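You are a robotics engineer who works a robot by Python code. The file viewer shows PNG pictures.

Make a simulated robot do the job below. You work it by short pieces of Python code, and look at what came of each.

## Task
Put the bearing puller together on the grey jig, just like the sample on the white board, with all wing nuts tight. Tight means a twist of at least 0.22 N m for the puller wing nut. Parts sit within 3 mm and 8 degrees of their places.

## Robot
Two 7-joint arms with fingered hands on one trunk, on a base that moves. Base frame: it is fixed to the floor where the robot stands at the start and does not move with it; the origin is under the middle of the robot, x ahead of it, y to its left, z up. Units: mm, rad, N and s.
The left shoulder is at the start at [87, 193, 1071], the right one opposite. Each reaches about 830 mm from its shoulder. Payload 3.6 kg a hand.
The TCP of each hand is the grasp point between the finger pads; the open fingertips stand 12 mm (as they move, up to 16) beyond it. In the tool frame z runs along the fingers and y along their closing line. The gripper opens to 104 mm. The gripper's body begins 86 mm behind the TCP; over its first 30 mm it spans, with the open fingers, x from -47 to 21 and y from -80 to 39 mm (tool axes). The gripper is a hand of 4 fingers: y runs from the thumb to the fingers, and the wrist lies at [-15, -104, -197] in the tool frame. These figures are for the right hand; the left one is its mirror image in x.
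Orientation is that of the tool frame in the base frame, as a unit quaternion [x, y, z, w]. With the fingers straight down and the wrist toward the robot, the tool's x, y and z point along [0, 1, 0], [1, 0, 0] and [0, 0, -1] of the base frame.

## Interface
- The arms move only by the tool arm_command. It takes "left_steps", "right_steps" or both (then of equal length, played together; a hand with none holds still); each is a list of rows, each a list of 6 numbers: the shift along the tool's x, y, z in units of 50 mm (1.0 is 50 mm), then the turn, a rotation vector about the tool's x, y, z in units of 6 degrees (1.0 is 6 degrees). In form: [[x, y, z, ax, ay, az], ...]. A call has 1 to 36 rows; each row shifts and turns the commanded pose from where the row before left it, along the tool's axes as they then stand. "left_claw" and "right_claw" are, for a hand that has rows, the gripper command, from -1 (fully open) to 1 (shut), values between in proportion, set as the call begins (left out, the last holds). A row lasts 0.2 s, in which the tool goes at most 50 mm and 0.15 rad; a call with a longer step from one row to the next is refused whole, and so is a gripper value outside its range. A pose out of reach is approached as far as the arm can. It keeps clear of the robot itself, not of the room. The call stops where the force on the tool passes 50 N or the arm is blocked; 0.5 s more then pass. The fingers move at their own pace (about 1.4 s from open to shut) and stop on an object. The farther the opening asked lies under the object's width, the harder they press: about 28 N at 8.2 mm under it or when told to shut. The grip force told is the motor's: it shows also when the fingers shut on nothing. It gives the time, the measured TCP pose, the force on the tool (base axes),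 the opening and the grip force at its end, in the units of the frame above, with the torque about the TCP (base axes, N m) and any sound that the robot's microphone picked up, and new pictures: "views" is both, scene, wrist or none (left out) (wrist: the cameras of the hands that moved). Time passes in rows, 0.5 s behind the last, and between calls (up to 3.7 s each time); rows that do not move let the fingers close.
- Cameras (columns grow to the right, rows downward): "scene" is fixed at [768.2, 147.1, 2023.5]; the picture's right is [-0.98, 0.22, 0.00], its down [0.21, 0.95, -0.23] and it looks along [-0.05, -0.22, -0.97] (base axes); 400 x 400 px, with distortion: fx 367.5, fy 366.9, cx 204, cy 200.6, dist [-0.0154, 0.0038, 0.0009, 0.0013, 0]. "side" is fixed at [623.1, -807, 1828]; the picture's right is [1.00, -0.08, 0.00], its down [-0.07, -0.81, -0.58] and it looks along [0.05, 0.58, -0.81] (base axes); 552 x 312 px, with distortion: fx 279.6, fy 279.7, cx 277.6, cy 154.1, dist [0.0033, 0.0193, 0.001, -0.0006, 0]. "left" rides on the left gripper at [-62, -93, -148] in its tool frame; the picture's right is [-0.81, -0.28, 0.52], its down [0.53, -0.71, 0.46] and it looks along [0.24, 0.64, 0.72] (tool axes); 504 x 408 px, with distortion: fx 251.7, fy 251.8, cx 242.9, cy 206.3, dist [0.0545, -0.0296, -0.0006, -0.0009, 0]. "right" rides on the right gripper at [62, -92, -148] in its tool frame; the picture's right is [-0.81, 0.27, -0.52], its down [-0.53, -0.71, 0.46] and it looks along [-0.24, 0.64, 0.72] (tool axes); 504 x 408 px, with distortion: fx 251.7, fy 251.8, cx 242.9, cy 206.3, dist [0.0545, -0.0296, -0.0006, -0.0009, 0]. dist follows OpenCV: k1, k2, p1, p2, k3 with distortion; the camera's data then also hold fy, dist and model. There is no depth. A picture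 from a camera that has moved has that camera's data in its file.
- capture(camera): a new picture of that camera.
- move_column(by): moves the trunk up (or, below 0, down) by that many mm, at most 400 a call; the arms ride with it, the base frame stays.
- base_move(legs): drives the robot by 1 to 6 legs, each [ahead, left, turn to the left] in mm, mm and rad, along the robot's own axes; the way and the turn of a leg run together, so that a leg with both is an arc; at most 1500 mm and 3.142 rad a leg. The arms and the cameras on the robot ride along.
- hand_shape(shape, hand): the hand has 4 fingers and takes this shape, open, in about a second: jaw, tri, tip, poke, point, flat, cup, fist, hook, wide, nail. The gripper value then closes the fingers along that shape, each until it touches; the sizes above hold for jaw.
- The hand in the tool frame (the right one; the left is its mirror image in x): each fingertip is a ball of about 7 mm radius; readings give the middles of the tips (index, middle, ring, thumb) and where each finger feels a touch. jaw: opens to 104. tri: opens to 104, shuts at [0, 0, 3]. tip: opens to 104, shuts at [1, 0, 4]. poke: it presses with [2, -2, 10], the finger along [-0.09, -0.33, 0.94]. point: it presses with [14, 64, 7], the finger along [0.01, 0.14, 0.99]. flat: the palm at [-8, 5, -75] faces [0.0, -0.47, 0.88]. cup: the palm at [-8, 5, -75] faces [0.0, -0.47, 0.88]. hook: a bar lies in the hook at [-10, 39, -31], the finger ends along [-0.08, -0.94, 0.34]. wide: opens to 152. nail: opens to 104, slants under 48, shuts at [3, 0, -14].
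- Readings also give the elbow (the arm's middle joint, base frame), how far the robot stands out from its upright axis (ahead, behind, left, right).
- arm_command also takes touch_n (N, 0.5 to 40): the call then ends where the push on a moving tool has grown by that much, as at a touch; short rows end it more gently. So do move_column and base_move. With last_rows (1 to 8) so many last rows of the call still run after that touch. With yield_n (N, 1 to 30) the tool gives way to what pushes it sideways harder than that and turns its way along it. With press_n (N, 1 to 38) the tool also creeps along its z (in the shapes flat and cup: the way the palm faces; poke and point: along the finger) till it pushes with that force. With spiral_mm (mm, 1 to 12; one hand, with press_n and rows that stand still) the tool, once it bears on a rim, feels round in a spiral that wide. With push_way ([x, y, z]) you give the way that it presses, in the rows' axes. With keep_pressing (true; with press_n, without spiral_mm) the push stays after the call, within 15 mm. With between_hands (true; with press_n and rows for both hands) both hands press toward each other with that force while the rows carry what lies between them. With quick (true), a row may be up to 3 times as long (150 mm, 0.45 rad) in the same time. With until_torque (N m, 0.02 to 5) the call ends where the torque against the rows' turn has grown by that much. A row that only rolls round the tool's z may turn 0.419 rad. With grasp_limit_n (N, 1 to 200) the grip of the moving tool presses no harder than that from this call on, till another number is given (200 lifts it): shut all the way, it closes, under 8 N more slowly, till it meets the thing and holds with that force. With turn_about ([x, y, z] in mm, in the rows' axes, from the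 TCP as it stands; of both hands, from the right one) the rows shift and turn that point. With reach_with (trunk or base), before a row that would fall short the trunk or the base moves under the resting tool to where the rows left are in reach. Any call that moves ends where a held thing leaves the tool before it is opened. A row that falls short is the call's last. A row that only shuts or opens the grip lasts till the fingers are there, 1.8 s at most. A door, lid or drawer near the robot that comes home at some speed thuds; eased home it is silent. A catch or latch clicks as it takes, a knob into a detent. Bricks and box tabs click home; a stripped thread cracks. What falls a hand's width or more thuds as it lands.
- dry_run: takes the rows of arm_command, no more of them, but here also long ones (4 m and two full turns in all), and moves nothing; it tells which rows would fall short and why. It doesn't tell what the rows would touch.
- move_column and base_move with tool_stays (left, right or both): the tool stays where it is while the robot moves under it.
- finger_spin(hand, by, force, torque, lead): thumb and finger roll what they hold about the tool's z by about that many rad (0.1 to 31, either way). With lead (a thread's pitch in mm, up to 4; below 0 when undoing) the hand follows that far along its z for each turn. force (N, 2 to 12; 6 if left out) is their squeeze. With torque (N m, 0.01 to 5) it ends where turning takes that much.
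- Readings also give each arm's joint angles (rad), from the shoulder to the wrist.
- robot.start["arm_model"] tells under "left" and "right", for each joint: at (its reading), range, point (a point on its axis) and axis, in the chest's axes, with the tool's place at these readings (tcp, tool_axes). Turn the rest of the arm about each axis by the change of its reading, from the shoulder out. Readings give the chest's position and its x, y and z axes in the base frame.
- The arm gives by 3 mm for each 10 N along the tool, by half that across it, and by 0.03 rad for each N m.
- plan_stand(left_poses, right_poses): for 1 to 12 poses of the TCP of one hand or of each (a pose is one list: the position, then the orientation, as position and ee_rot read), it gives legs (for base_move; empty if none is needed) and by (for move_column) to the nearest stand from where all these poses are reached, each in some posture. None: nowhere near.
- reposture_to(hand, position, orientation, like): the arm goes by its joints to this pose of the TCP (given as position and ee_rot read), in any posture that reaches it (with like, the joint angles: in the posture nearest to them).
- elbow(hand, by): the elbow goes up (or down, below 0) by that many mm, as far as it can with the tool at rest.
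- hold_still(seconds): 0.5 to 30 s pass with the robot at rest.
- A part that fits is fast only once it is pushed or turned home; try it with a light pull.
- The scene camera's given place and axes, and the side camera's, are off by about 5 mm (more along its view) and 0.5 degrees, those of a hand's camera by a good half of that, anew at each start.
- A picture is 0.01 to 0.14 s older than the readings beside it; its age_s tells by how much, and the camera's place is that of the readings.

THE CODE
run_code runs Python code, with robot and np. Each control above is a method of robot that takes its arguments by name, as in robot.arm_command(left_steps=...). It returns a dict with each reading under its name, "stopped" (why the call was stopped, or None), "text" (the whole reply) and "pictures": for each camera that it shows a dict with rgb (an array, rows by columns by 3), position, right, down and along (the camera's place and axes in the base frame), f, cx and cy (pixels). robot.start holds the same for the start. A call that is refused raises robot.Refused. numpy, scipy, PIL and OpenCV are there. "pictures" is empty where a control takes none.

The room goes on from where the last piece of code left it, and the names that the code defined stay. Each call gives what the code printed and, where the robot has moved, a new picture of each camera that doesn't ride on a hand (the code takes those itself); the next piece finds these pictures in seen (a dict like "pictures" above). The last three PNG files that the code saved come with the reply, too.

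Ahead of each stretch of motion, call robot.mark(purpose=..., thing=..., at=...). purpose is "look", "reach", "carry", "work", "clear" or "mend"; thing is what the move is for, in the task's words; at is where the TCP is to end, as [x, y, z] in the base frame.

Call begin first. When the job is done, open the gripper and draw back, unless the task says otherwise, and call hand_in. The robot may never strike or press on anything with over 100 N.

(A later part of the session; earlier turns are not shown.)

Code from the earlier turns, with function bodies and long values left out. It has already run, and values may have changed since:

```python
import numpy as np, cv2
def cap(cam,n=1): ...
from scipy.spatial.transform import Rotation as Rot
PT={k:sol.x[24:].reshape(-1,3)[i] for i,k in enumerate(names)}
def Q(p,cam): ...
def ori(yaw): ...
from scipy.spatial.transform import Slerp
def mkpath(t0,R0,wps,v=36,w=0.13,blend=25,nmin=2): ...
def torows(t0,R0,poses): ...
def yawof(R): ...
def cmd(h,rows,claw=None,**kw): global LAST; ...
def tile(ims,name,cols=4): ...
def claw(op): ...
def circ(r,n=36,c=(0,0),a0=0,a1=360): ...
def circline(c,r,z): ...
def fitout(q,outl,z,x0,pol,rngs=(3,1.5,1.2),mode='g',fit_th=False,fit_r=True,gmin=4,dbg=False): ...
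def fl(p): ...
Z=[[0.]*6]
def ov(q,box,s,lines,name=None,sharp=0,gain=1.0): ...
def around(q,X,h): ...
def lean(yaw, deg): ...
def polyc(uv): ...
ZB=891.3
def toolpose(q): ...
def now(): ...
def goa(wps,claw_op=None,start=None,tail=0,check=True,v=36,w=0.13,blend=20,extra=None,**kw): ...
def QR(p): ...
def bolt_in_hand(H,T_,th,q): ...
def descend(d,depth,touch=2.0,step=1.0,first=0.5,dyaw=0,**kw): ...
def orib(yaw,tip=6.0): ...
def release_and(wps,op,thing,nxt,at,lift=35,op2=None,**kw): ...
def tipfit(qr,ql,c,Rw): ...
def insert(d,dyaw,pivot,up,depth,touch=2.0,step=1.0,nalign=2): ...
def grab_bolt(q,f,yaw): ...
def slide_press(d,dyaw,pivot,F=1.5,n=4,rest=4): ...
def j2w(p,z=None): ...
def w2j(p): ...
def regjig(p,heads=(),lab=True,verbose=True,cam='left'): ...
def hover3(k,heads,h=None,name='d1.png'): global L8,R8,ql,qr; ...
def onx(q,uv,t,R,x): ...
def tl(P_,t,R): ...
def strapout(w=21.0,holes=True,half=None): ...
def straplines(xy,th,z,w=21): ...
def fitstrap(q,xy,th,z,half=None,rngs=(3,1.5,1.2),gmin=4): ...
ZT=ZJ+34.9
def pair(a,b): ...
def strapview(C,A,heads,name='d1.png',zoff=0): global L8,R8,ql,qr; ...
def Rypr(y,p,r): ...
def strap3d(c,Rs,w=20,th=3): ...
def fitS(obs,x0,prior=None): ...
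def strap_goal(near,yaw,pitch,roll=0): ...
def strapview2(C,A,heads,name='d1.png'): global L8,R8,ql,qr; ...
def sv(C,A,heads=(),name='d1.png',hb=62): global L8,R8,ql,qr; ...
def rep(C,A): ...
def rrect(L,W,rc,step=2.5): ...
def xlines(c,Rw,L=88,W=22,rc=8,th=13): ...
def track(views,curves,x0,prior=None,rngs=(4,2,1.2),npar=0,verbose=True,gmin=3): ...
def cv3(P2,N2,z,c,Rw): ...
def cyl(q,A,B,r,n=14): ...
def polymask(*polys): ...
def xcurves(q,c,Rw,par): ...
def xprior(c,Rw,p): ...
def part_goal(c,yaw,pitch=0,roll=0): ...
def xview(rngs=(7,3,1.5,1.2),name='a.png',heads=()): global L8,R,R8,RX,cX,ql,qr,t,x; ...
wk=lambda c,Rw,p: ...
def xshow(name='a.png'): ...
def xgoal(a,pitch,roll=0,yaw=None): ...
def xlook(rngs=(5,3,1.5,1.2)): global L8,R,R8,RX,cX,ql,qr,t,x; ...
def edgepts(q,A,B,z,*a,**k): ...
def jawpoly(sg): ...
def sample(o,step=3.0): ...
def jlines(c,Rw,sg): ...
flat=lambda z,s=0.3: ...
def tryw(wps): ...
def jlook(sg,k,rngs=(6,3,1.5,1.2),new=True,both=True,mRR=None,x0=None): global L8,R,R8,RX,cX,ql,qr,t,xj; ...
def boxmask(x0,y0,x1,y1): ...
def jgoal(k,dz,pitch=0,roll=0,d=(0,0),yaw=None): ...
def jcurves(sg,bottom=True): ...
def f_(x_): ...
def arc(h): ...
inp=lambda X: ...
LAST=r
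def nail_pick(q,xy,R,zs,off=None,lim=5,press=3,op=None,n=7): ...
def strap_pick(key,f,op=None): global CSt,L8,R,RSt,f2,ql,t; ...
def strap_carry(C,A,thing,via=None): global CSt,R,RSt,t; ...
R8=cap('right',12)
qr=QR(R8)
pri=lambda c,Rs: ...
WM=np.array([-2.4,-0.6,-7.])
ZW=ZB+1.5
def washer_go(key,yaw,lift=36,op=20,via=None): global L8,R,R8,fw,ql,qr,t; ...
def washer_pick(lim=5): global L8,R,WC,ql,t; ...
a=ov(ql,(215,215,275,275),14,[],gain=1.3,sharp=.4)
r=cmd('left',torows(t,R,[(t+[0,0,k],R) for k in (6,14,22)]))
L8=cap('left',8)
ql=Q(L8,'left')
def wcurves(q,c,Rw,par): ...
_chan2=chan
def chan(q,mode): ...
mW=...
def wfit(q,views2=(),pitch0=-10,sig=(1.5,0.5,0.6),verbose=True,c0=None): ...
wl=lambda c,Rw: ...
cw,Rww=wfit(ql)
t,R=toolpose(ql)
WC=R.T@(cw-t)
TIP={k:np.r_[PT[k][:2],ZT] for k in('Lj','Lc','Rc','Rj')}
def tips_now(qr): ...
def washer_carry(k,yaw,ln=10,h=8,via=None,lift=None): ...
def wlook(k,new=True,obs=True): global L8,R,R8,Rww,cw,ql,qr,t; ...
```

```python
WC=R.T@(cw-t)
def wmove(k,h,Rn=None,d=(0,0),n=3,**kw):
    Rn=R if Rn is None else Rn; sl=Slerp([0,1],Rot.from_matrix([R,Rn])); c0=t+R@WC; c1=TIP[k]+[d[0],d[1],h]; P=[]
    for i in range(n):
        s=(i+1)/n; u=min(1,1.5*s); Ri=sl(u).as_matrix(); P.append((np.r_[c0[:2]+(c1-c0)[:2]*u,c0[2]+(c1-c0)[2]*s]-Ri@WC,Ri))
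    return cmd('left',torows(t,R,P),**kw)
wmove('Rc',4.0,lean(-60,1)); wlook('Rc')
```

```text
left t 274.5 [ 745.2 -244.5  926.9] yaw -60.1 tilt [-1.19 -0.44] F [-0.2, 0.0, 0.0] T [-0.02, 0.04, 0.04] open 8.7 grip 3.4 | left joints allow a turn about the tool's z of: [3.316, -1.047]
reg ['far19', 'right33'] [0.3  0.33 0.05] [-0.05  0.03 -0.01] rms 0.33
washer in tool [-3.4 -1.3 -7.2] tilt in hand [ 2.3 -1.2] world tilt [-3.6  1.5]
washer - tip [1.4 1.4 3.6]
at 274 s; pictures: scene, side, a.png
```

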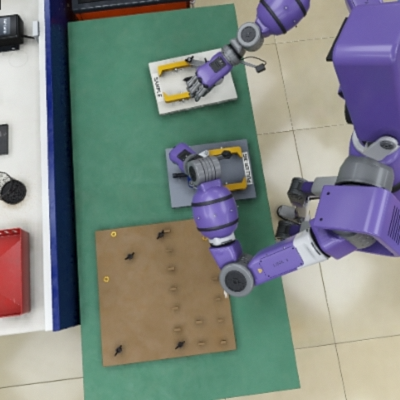

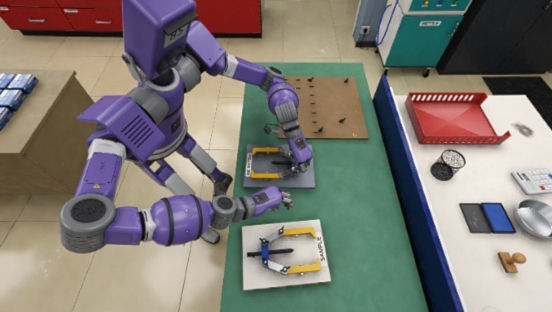

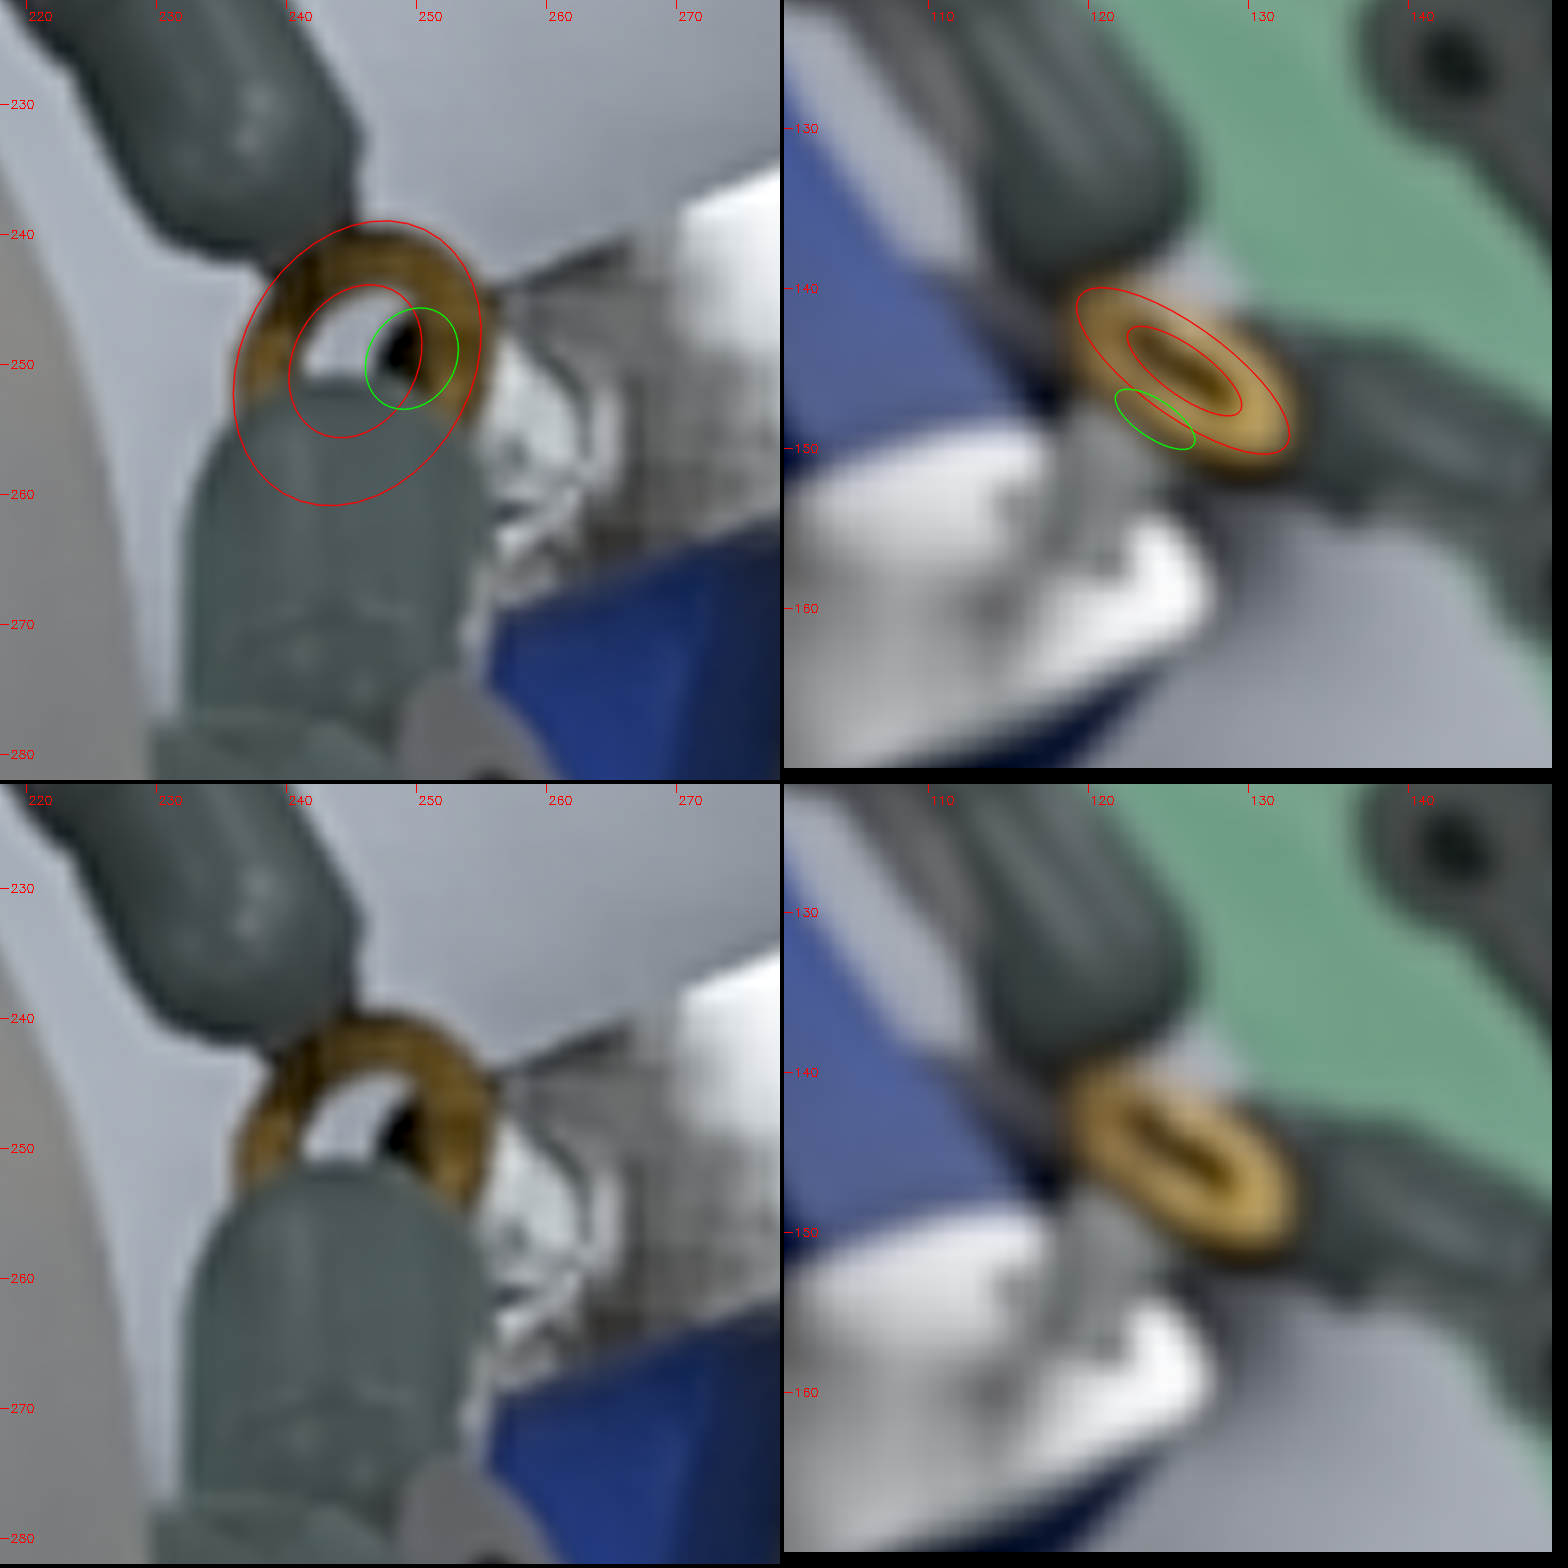

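```python
def wdown(k,d=None,depth=7,touch=2.5):
    e=cw-TIP[k]; d=-np.r_[e[:2],0] if d is None else np.r_[d,0]; h=e[2]
    ks=[0.0,0.6]+list(np.arange(2.0,h+depth,1.8))+[h+depth]
    r=cmd('left',torows(t,R,[(t+d*(0.7 if i==0 else 1)-[0,0,k_],R) for i,k_ in enumerate(ks)]),touch_n=touch); print(r['left_fingertips'],r.get('left_touch')); return r
wdown('Rc',(-1.35,-1.25)); wlook('Rc')
```

```text
left t 276.3 [ 744.6 -245.8  916.8] yaw -60.2 tilt [-1.3  -0.46] F [-0.2, -0.8, 0.3] T [0.0, 0.02, -0.01] open 8.8 grip 3.0 | left joints allow a turn about the tool's z of: [3.316, -1.047]
[[-4.0, 10.3, -14.5], [7.7, -3.5, -54.8], [24.7, -5.8, -60.8], [-3.4, -13.7, -13.3]] [[-1.6, 5.3, -6.8], None, None, [-2.1, -9.5, -7.2]]
reg ['far17', 'right32'] [ 0.78 -0.7   0.04] [ 0.01  0.03 -0.09] rms 0.36
washer in tool [-3.7 -1.2 -7.2] tilt in hand [-2.9  2.6] world tilt [ 1.5 -2.4]
washer - tip [ 1.  -0.2 -6.8]
at 276 s; pictures: scene, side, a.png
```

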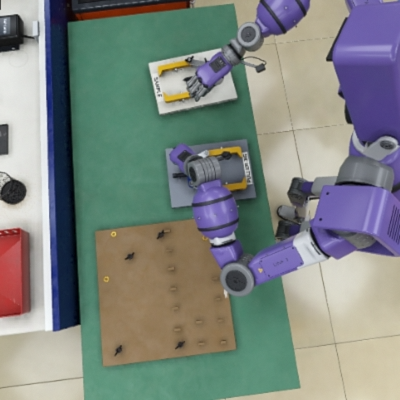

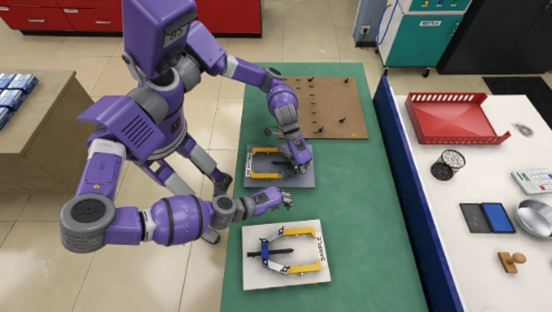

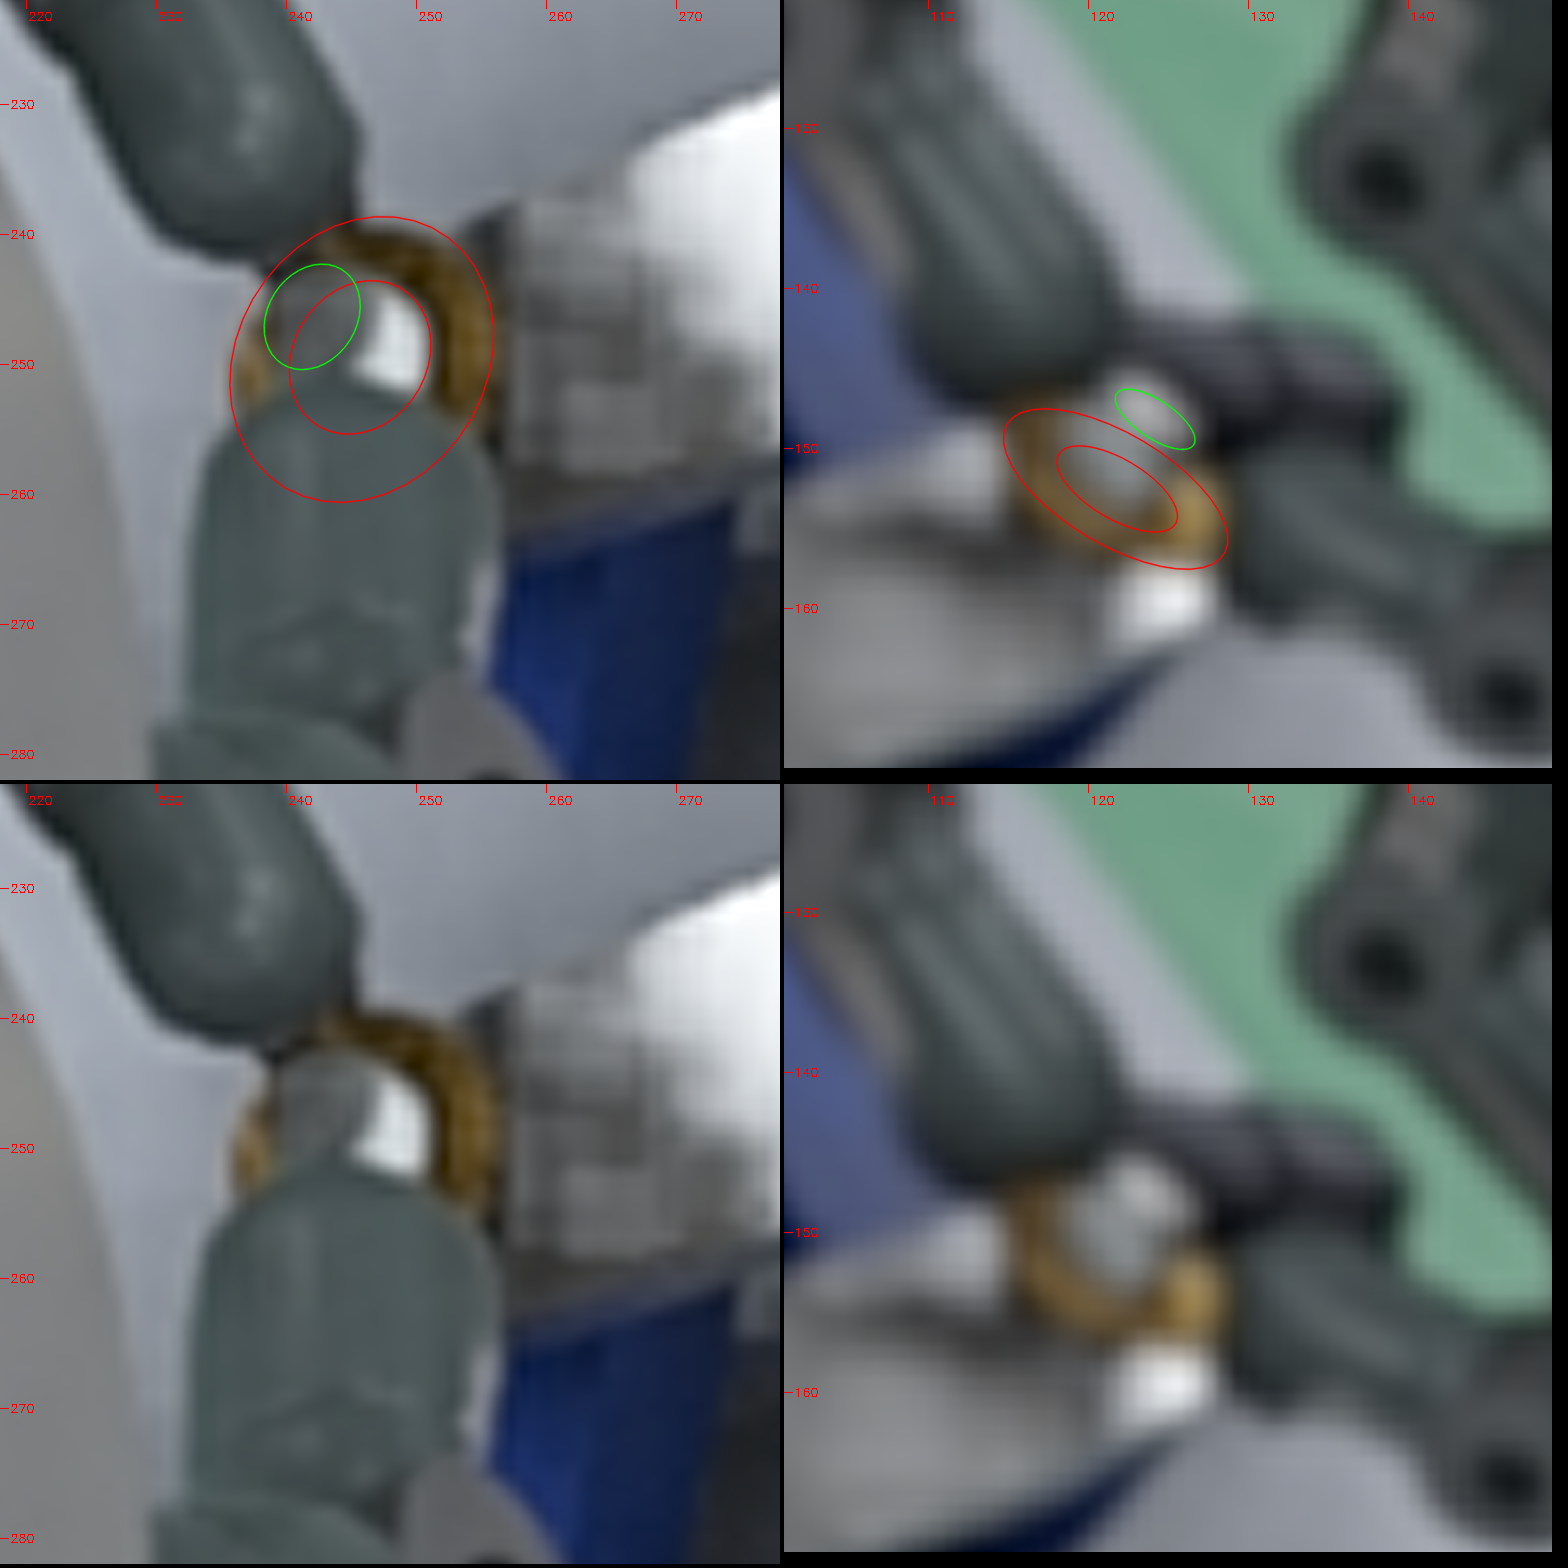

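```python
def wrelease():
    t,R=now(); robot.mark(purpose='clear',thing='washer',at=fl(t+[0,0,30]))
    r=cmd('left',torows(t,R,[(t-[0,0,1.5],R)]+[(t-[0,0,2.5],R)]*2),claw=claw(22))
wrelease()
washer_go('W1',-80,lift=30,op=None)
```

```text
left t 277.4 [ 744.3 -245.7  913.2] yaw -60.2 tilt [-1.3  -0.46] F [-0.7, 0.7, -0.2] T [0.05, 0.0, -0.01] open 21.2 grip 0.1 | left joints allow a turn about the tool's z of: [3.316, -1.047]
left t 279.6 [746.2  -5.1 893.6] yaw -80.0 tilt [ 0.25 -0.21] F [-1.3, 0.2, -0.3] T [0.0, -0.01, -0.03] open 21.3 grip 0.1 | left joints allow a turn about the tool's z of: [3.142, 0.0]
{'xy': array([743.72096044,  -4.60052393]), 'th': np.float64(0.0), 'dr': np.float64(-0.30820009178264907), 'rms': 0.08095825461019507, 'n': 32} {'xy': array([743.77385679,  -4.66771439]), 'th': np.float64(0.0), 'dr': np.float64(0.057388775111601655), 'rms': 0.04620532189558449, 'n': 36} [-4.5  1.   0.1]
at 280 s; pictures: scene, side, a.png
```

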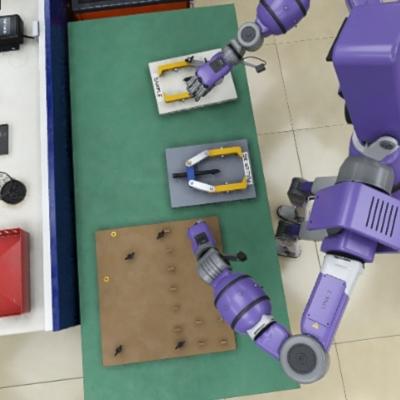

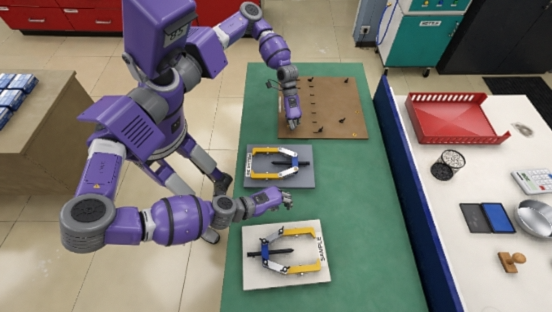

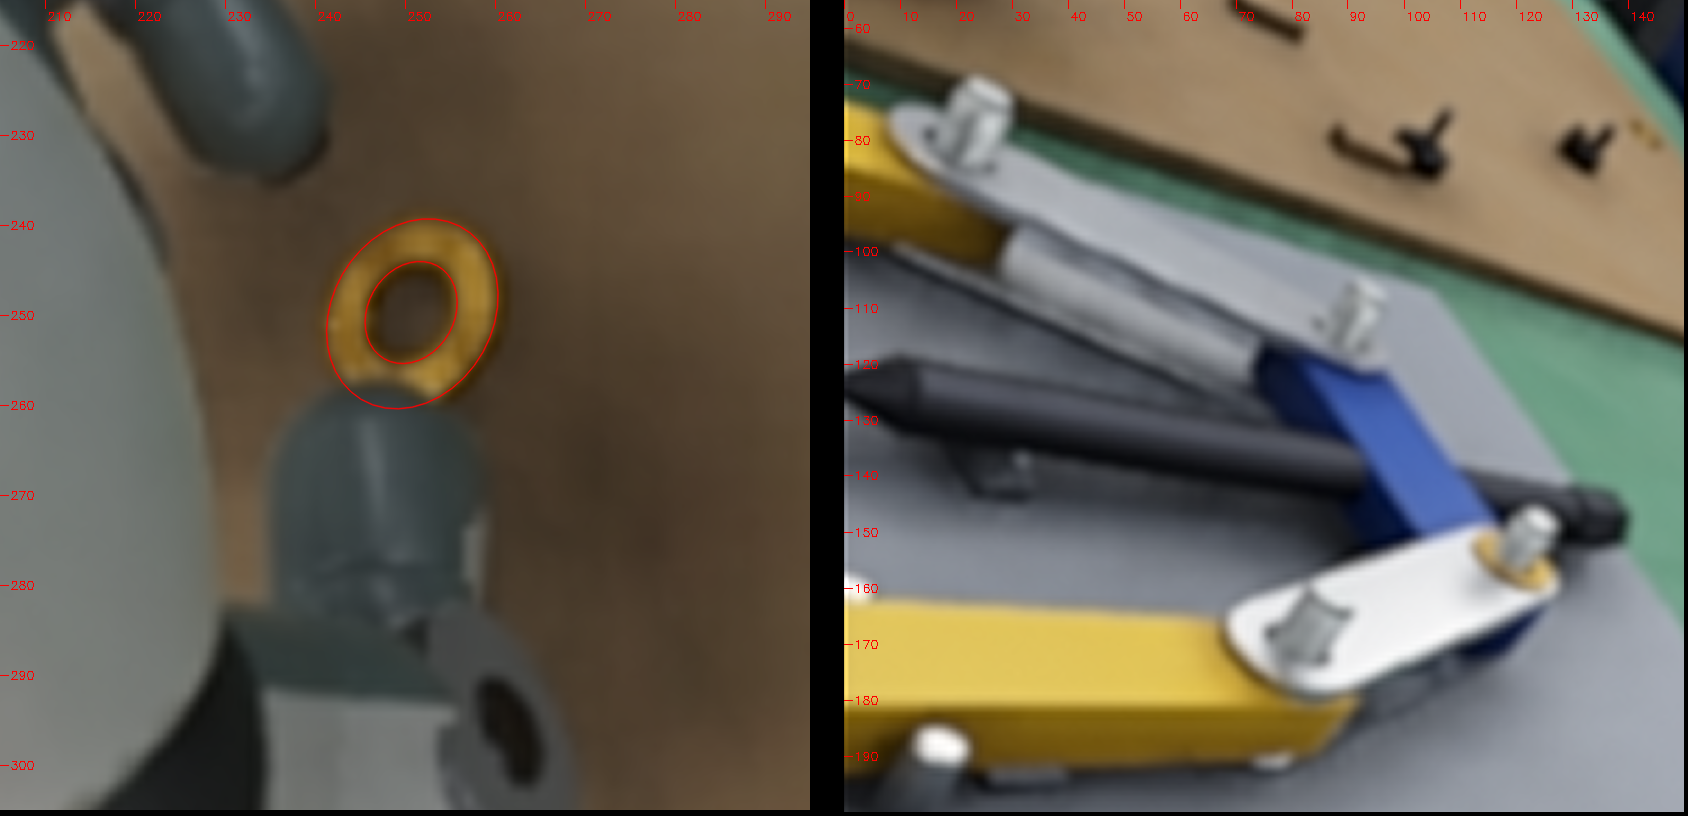

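```python
r=washer_pick(); assert 6<r['left_opening']<13
cw,Rww=wfit(ql,pitch0=0); WC=R.T@(cw-t); WC[2]=-7.4
robot.mark(purpose='carry',thing='washer',at=fl(np.r_[PT['Rj'][:2],915]))
washer_carry('Rj',-65,ln=0,h=7.5,lift=1); wlook('Rj')
```

```text
left t 280.7 [742.3  -6.1 889.4] yaw -79.8 tilt [-0.23 -0.02] F [0.1, 0.5, 0.0] T [0.03, 0.02, 0.0] open 21.3 grip 0.0 | left joints allow a turn about the tool's z of: [3.142, 0.0]
left t 282.6 [743.5  -6.9 881.1] yaw -79.9 tilt [-0.1  -0.12] F [0.5, 0.1, 2.6] T [-0.01, 0.0, 0.0] open 23.6 grip 0.1 | left joints allow a turn about the tool's z of: [3.142, 0.0]
[0.17, -0.07, 1.03] [[-4.4, 18.3, -15.1], [8.1, -3.7, -46.7], [25.0, -6.7, -56.5], [-2.6, -18.6, -15.5]] tips over surface [7.9 8.3]
left t 283.9 [743.   -6.3 882.1] yaw -79.9 tilt [-0.11 -0.01] F [-0.1, 0.3, 2.9] T [-0.05, 0.0, 0.04] open 11.1 grip 4.3 | left joints allow a turn about the tool's z of: [3.142, 0.0]
[0.47, -0.68, 3.28] [[-4.2, 12.5, -13.8], [8.8, -3.2, -50.0], [24.8, -7.1, -59.1], [-2.8, -14.7, -14.5]]
[[-1.4, 8.9, -8.6], None, None, [1.7, -8.8, -7.7]]
washer in tool [ 0.4 -0.3 -7.8] tilt in hand [-0.7 -1.1] world tilt [0.5 1.1]
left t 286.6 [ 679.5 -268.8  929.9] yaw -65.2 tilt [ 0.25 -0.06] F [-0.2, -0.3, 0.5] T [0.01, 0.01, 0.02] open 9.2 grip 5.2 | left joints allow a turn about the tool's z of: [3.491, -0.873]
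[[-3.2, 11.1, -12.4], [8.0, -2.1, -56.9], [26.4, -4.7, -64.1], [-2.8, -14.7, -14.5]] [[0.7, 6.0, -7.7], None, None, [1.3, -7.8, -7.8]]
reg ['far20', 'right29', 'l120', 'l48'] [ 0.92 -0.16 -0.52] [ 0.02  0.04 -0.05] rms 0.33
washer in tool [ 0.7 -0.2 -7.4] tilt in hand [ 2.2 -1.6] world tilt [-2.   1.5]
washer - tip [ 0.5 -1.6  6.2]
at 287 s; pictures: scene, side, a.png
```

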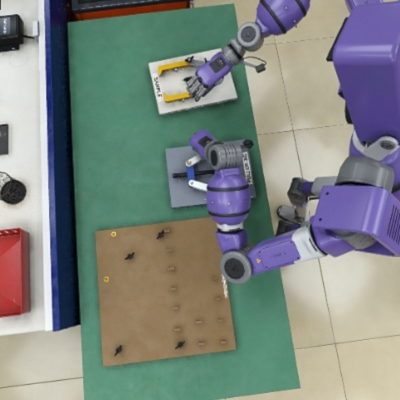

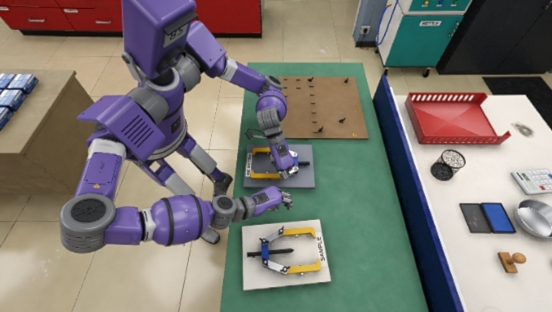

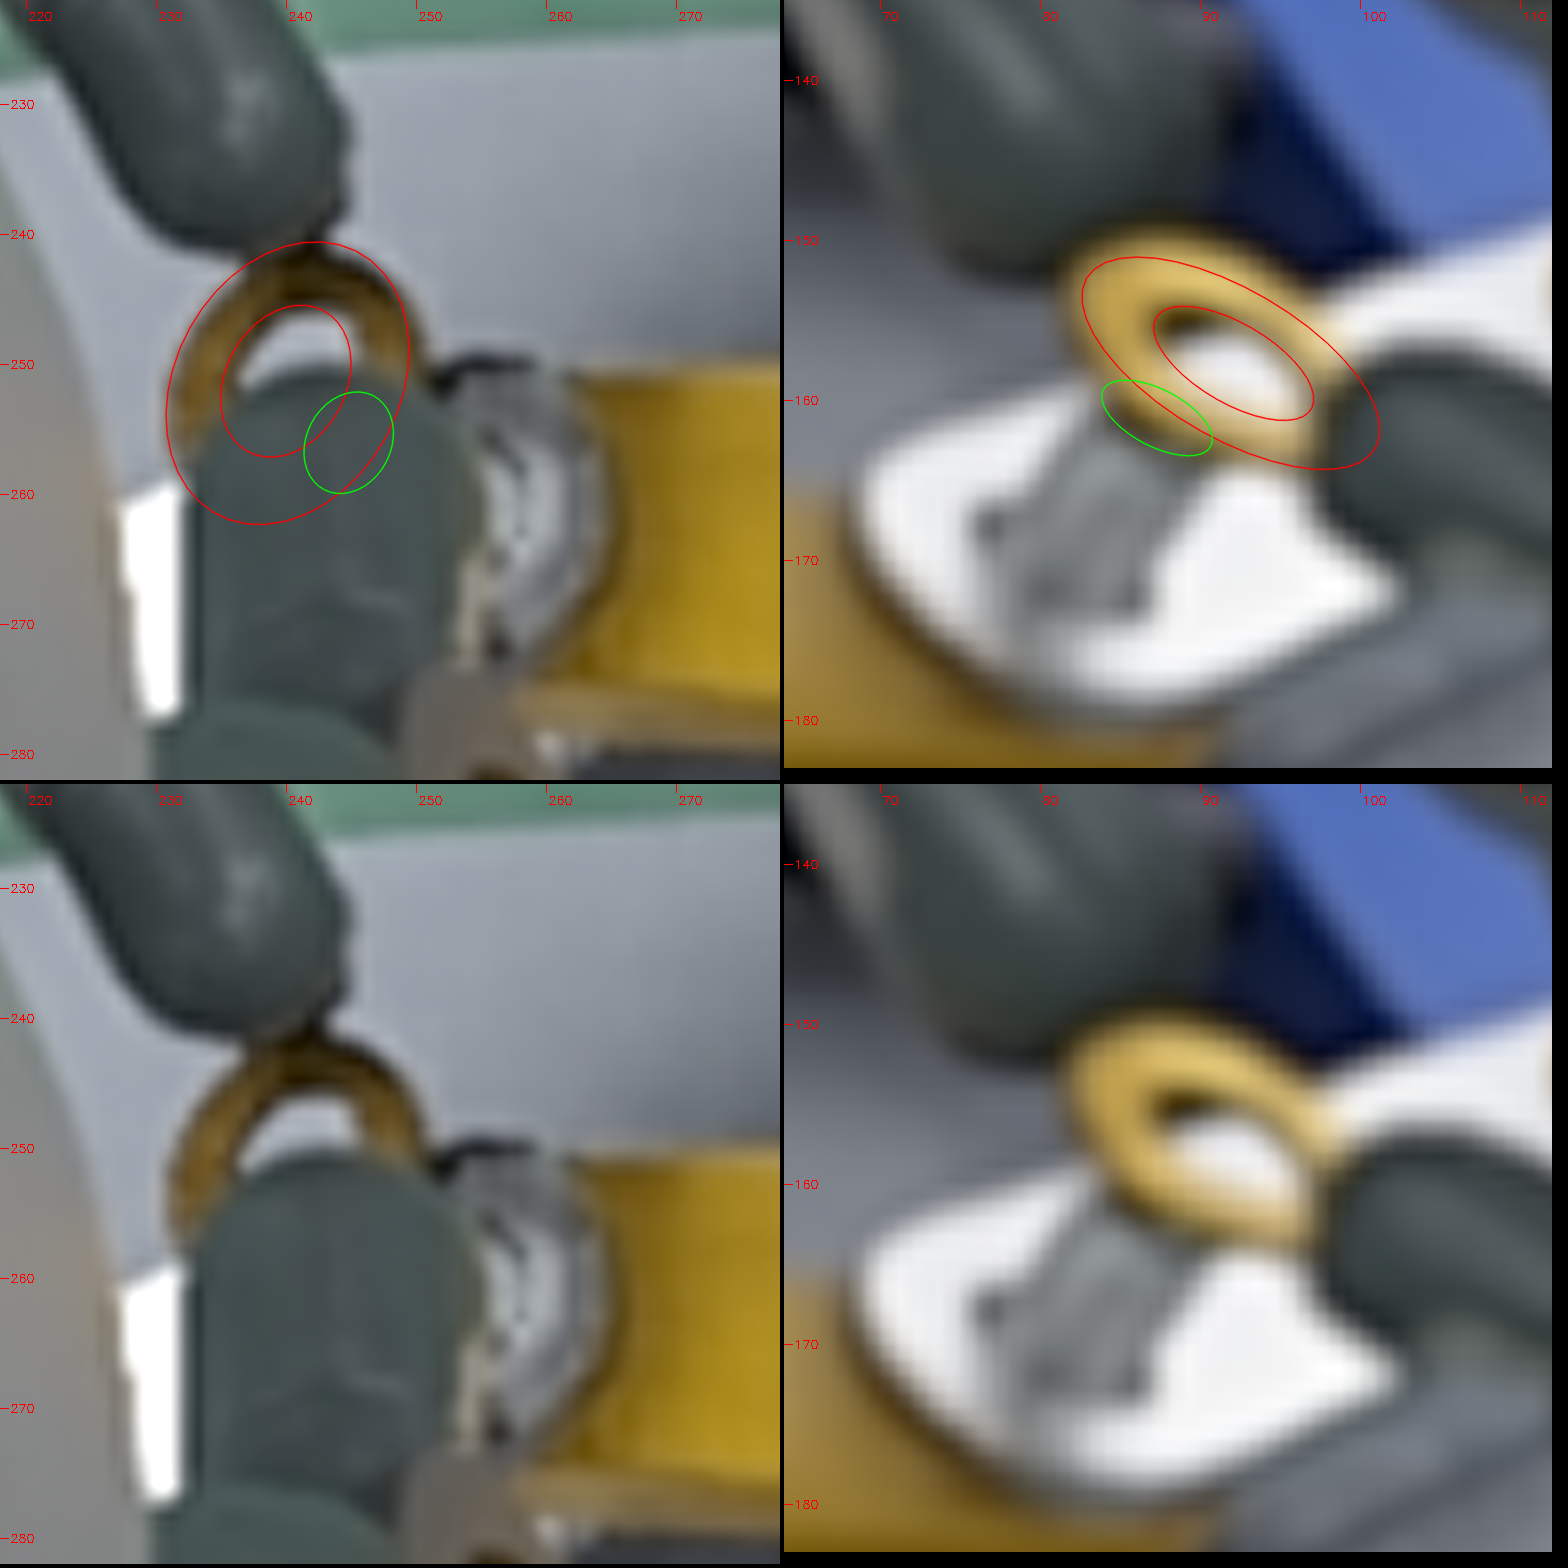

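```python
WC=R.T@(cw-t); wdown('Rj',(-0.1,1.15),depth=6); wlook('Rj')
```

```text
left t 288.7 [ 679.  -268.1  917.2] yaw -65.2 tilt [ 0.25 -0.06] F [-0.1, -1.5, 0.1] T [0.04, -0.02, -0.01] open 9.6 grip 4.7 | left joints allow a turn about the tool's z of: [3.491, -0.873]
[[-3.3, 11.6, -14.4], [8.0, -2.1, -56.9], [26.4, -4.7, -64.1], [-1.7, -13.5, -14.9]] [[0.7, 6.0, -7.9], None, None, [1.9, -8.5, -6.8]]
reg ['far15', 'right25', 'l120', 'l48'] [0.35 1.13 0.64] [-0.04  0.01 -0.05] rms 0.27
washer in tool [ 1.1 -0.1 -7.5] tilt in hand [-2.4  1.3] world tilt [ 2.5 -1.3]
washer - tip [-0.2  0.8 -7. ]
at 289 s; pictures: scene, side, a.png
```

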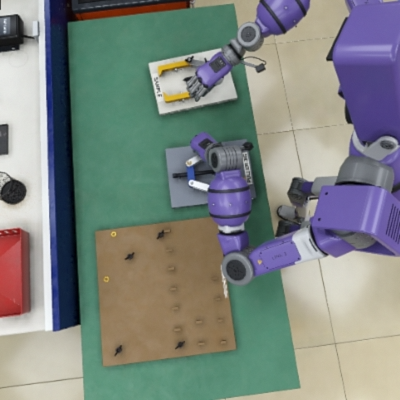

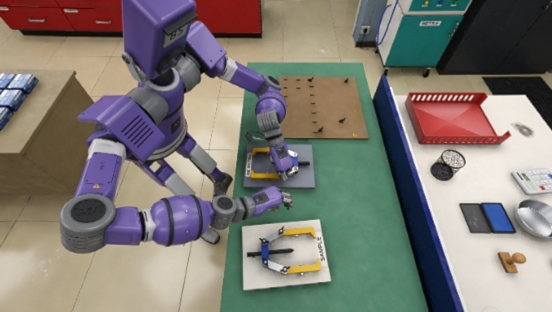

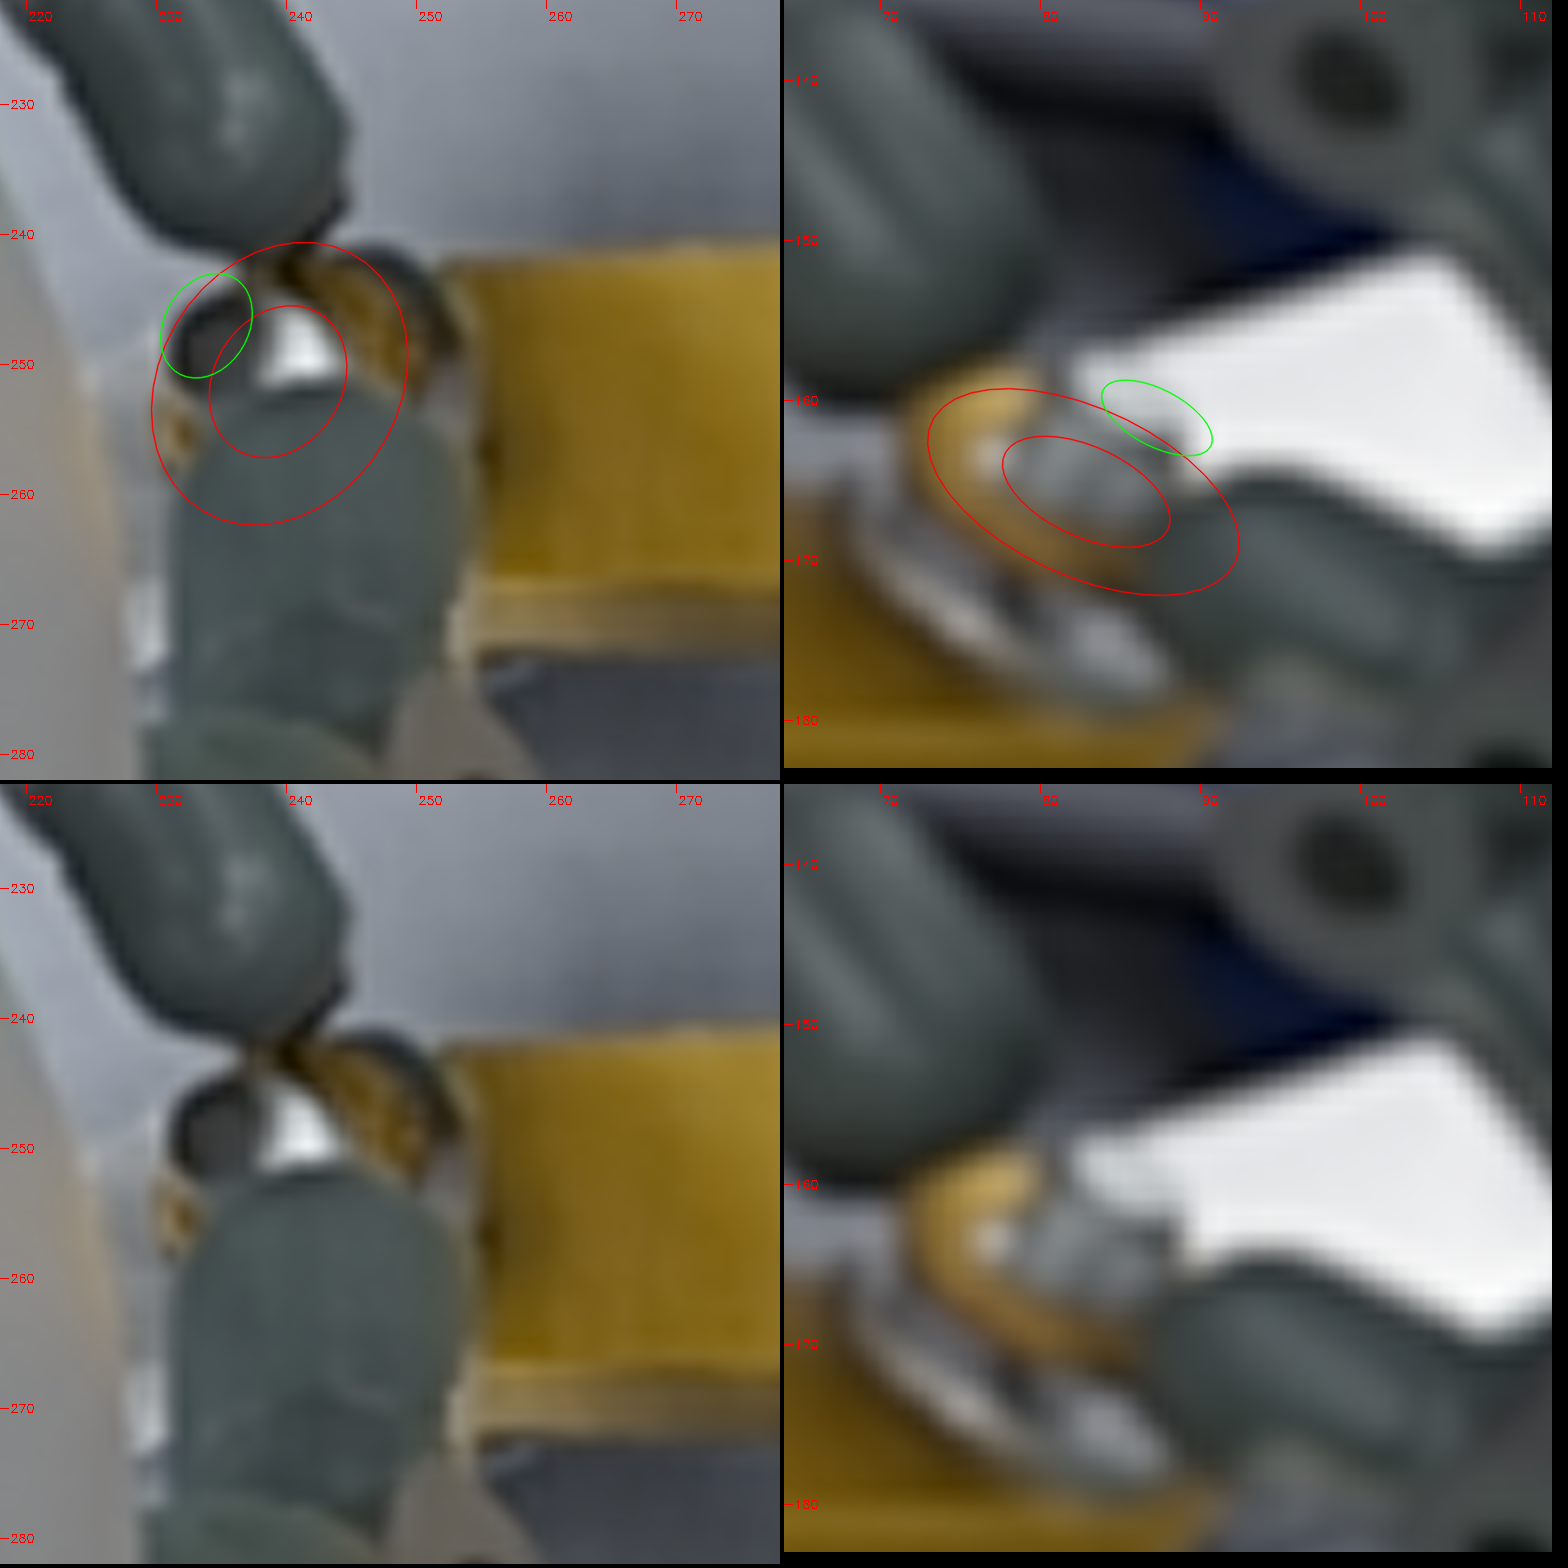

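```python
wrelease()
washer_go('W3',-28,lift=32,op=None)
```

```text
left t 289.8 [ 680.2 -267.9  913.3] yaw -65.2 tilt [ 0.25 -0.06] F [-0.7, -0.4, -0.1] T [-0.01, 0.0, 0.01] open 21.0 grip 0.0 | left joints allow a turn about the tool's z of: [3.491, -0.873]
left t 292.6 [1021.   -78.2  899.1] yaw -28.2 tilt [ 0.06 -0.1 ] F [-0.6, 0.3, 0.1] T [0.04, 0.03, 0.03] open 22.0 grip 0.0 | left joints allow a turn about the tool's z of: [0.698, -1.396]
{'xy': array([1019.45355813,  -78.59150179]), 'th': np.float64(0.0), 'dr': np.float64(-0.23552747190910647), 'rms': 0.11712860721587853, 'n': 24} {'xy': array([1019.31947565,  -78.55027067]), 'th': np.float64(0.0), 'dr': np.float64(0.2433137365947215), 'rms': 0.11858399101838105, 'n': 27} [-2.2 -1.9  7.3]
at 293 s; pictures: scene, side, a.png
```

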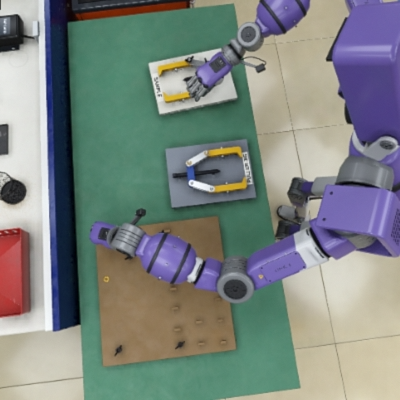

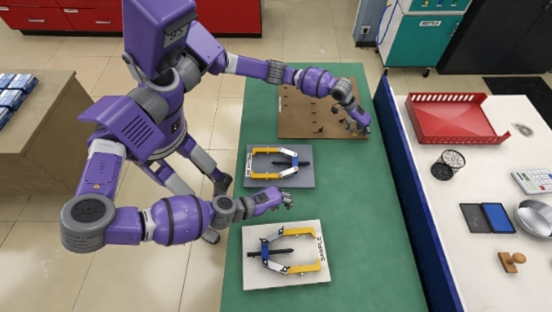

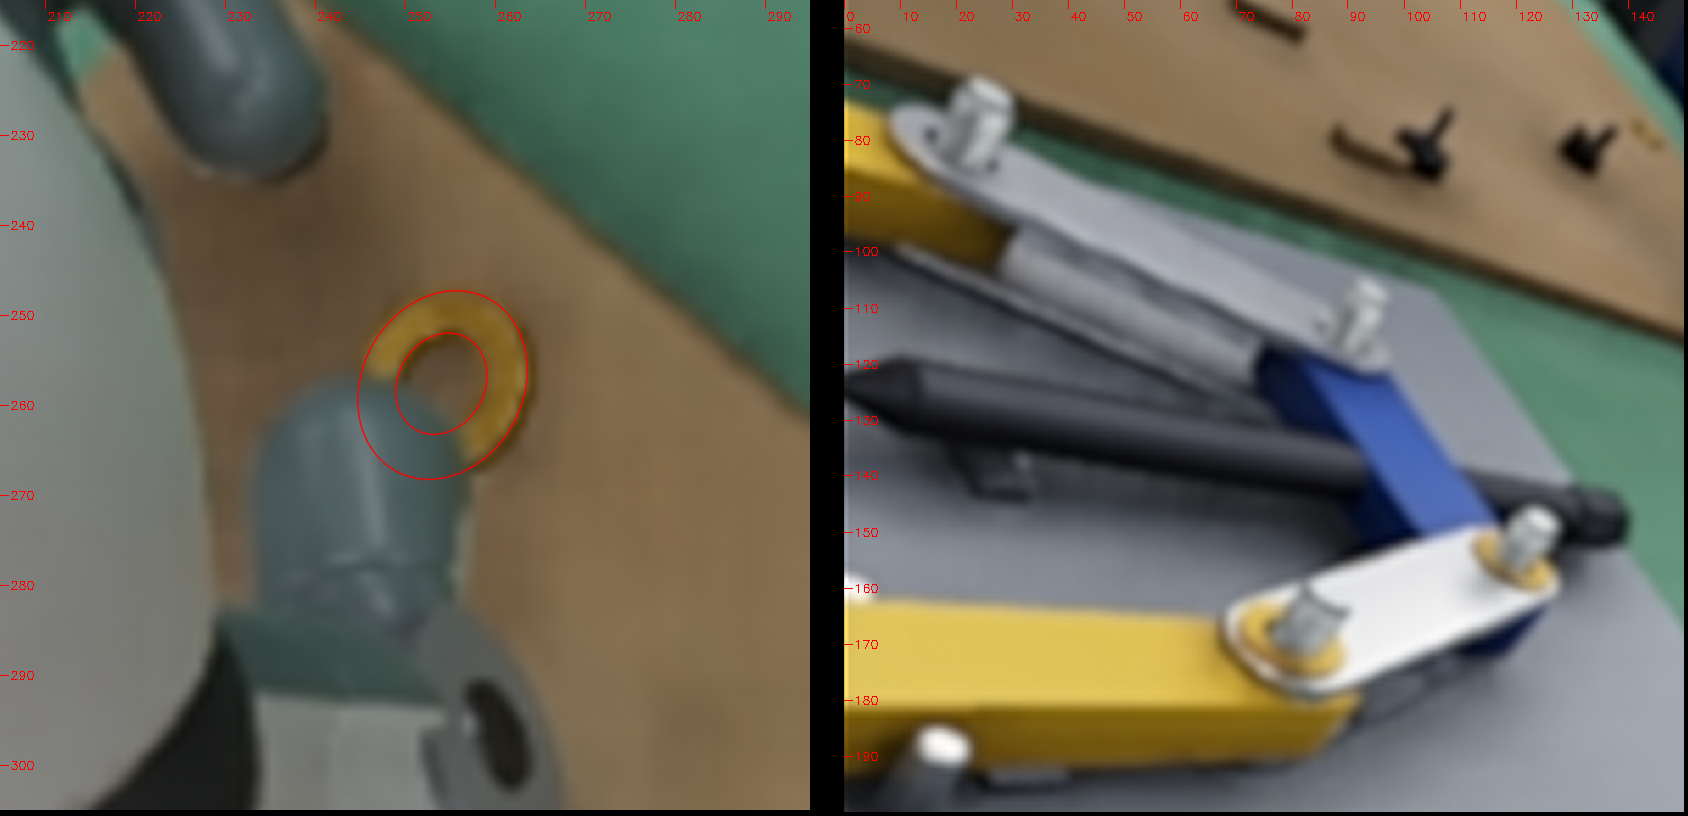

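```python
def washer_pick(lim=5):
    global L8,ql,t,R,WC
    t0,R0=toolpose(ql); R2=ori(yawof(R0)); p1=np.r_[fw['xy'],ZB+3.5]-R2@WM
    goa([(p1,R2)],start=(t0,R0),v=7)
    q=Q(cap('left',6),'left'); t1,R1=toolpose(q); f_=fitout(q,circ(7.8),ZW,fw['xy'],-1,rngs=(3.5,2,1.2),mode='y',gmin=2,fit_r=False)
    e=np.zeros(3) if f_ is None else R1.T@(np.r_[f_['xy'],ZW]-t1)-WM; print('left over',e.round(1))
    e=np.clip(e[:2],-3,3)*(np.abs(e[:2])>0.7)
    dn=[float(x) for x in R2.T@[0,0,-1.]]
    r=cmd('left',[[float(e[0]/50),float(e[1]/50),0,0,0,0]]+Z*6,press_n=3,push_way=dn); print(r.get('left_mean force'))
    r=cmd('left',Z*3,claw=1,grasp_limit_n=lim,press_n=3,push_way=dn); print(r.get('left_mean force'),r['left_fingertips'],r.get('left_touch'))
    L8=cap('left',6); ql=Q(L8,'left'); t,R=toolpose(ql); return r
r=washer_pick(); assert 6<r['left_opening']<13
cw,Rww=wfit(ql,pitch0=0); WC=R.T@(cw-t); WC[2]=-7.4
robot.mark(purpose='carry',thing='washer',at=fl(np.r_[PT['Lc'][:2],915]))
washer_carry('Lc',-55,ln=0,h=7.5,lift=1); wlook('Lc')
```

```text
left t 293.9 [1020.   -76.4  884.9] yaw -28.2 tilt [ 0.06 -0.1 ] F [-0.4, 0.7, -0.5] T [0.01, -0.05, 0.01] open 22.0 grip 0.1 | left joints allow a turn about the tool's z of: [0.698, -1.396]
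left over [-0.9 -0.1  0.2]
left t 295.7 [1020.7  -77.   882.6] yaw -28.2 tilt [ 0.22 -0.14] F [-0.7, 0.3, 1.8] T [-0.04, -0.01, -0.01] open 22.4 grip 0.1 | left joints allow a turn about the tool's z of: [0.698, -1.396]
[0.44, 0.11, 2.55]
left t 296.8 [1020.7  -77.2  882.2] yaw -28.2 tilt [ 0.22 -0.14] F [-1.4, 1.1, 3.4] T [-0.01, 0.01, -0.03] open 12.1 grip 4.6 | left joints allow a turn about the tool's z of: [0.698, -1.396]
[0.55, 0.08, 3.07] [[-3.4, 12.9, -14.2], [9.8, -4.7, -48.5], [24.8, -5.9, -56.6], [-2.7, -13.8, -15.9]] [[-2.3, 9.1, -8.3], None, None, [-0.9, -10.8, -7.6]]
washer in tool [-1.8 -0.4 -8.2] tilt in hand [1.3 0.1] world tilt [-1.4 -0.2]
left t 299.7 [ 747.3 -180.   931.5] yaw -54.6 tilt [0.04 0.25] F [-1.3, 1.2, -0.2] T [0.0, 0.0, -0.03] open 8.9 grip 5.5 | left joints allow a turn about the tool's z of: [3.665, -0.873]
[[-4.5, 11.3, -13.3], [9.4, -2.7, -57.1], [25.2, -5.0, -63.7], [-3.4, -14.0, -15.3]] [[-0.9, 6.1, -7.2], None, None, [-2.2, -8.5, -7.9]]
reg ['far17', 'left20', 'right32'] [0.4  0.32 0.25] [-0.07  0.03 -0.03] rms 0.37
washer in tool [-2.3 -0.5 -7.2] tilt in hand [-1.  -1.4] world tilt [1.1 1.7]
washer - tip [-2.5 -0.8  6.6]
at 300 s; pictures: scene, side, a.png
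```

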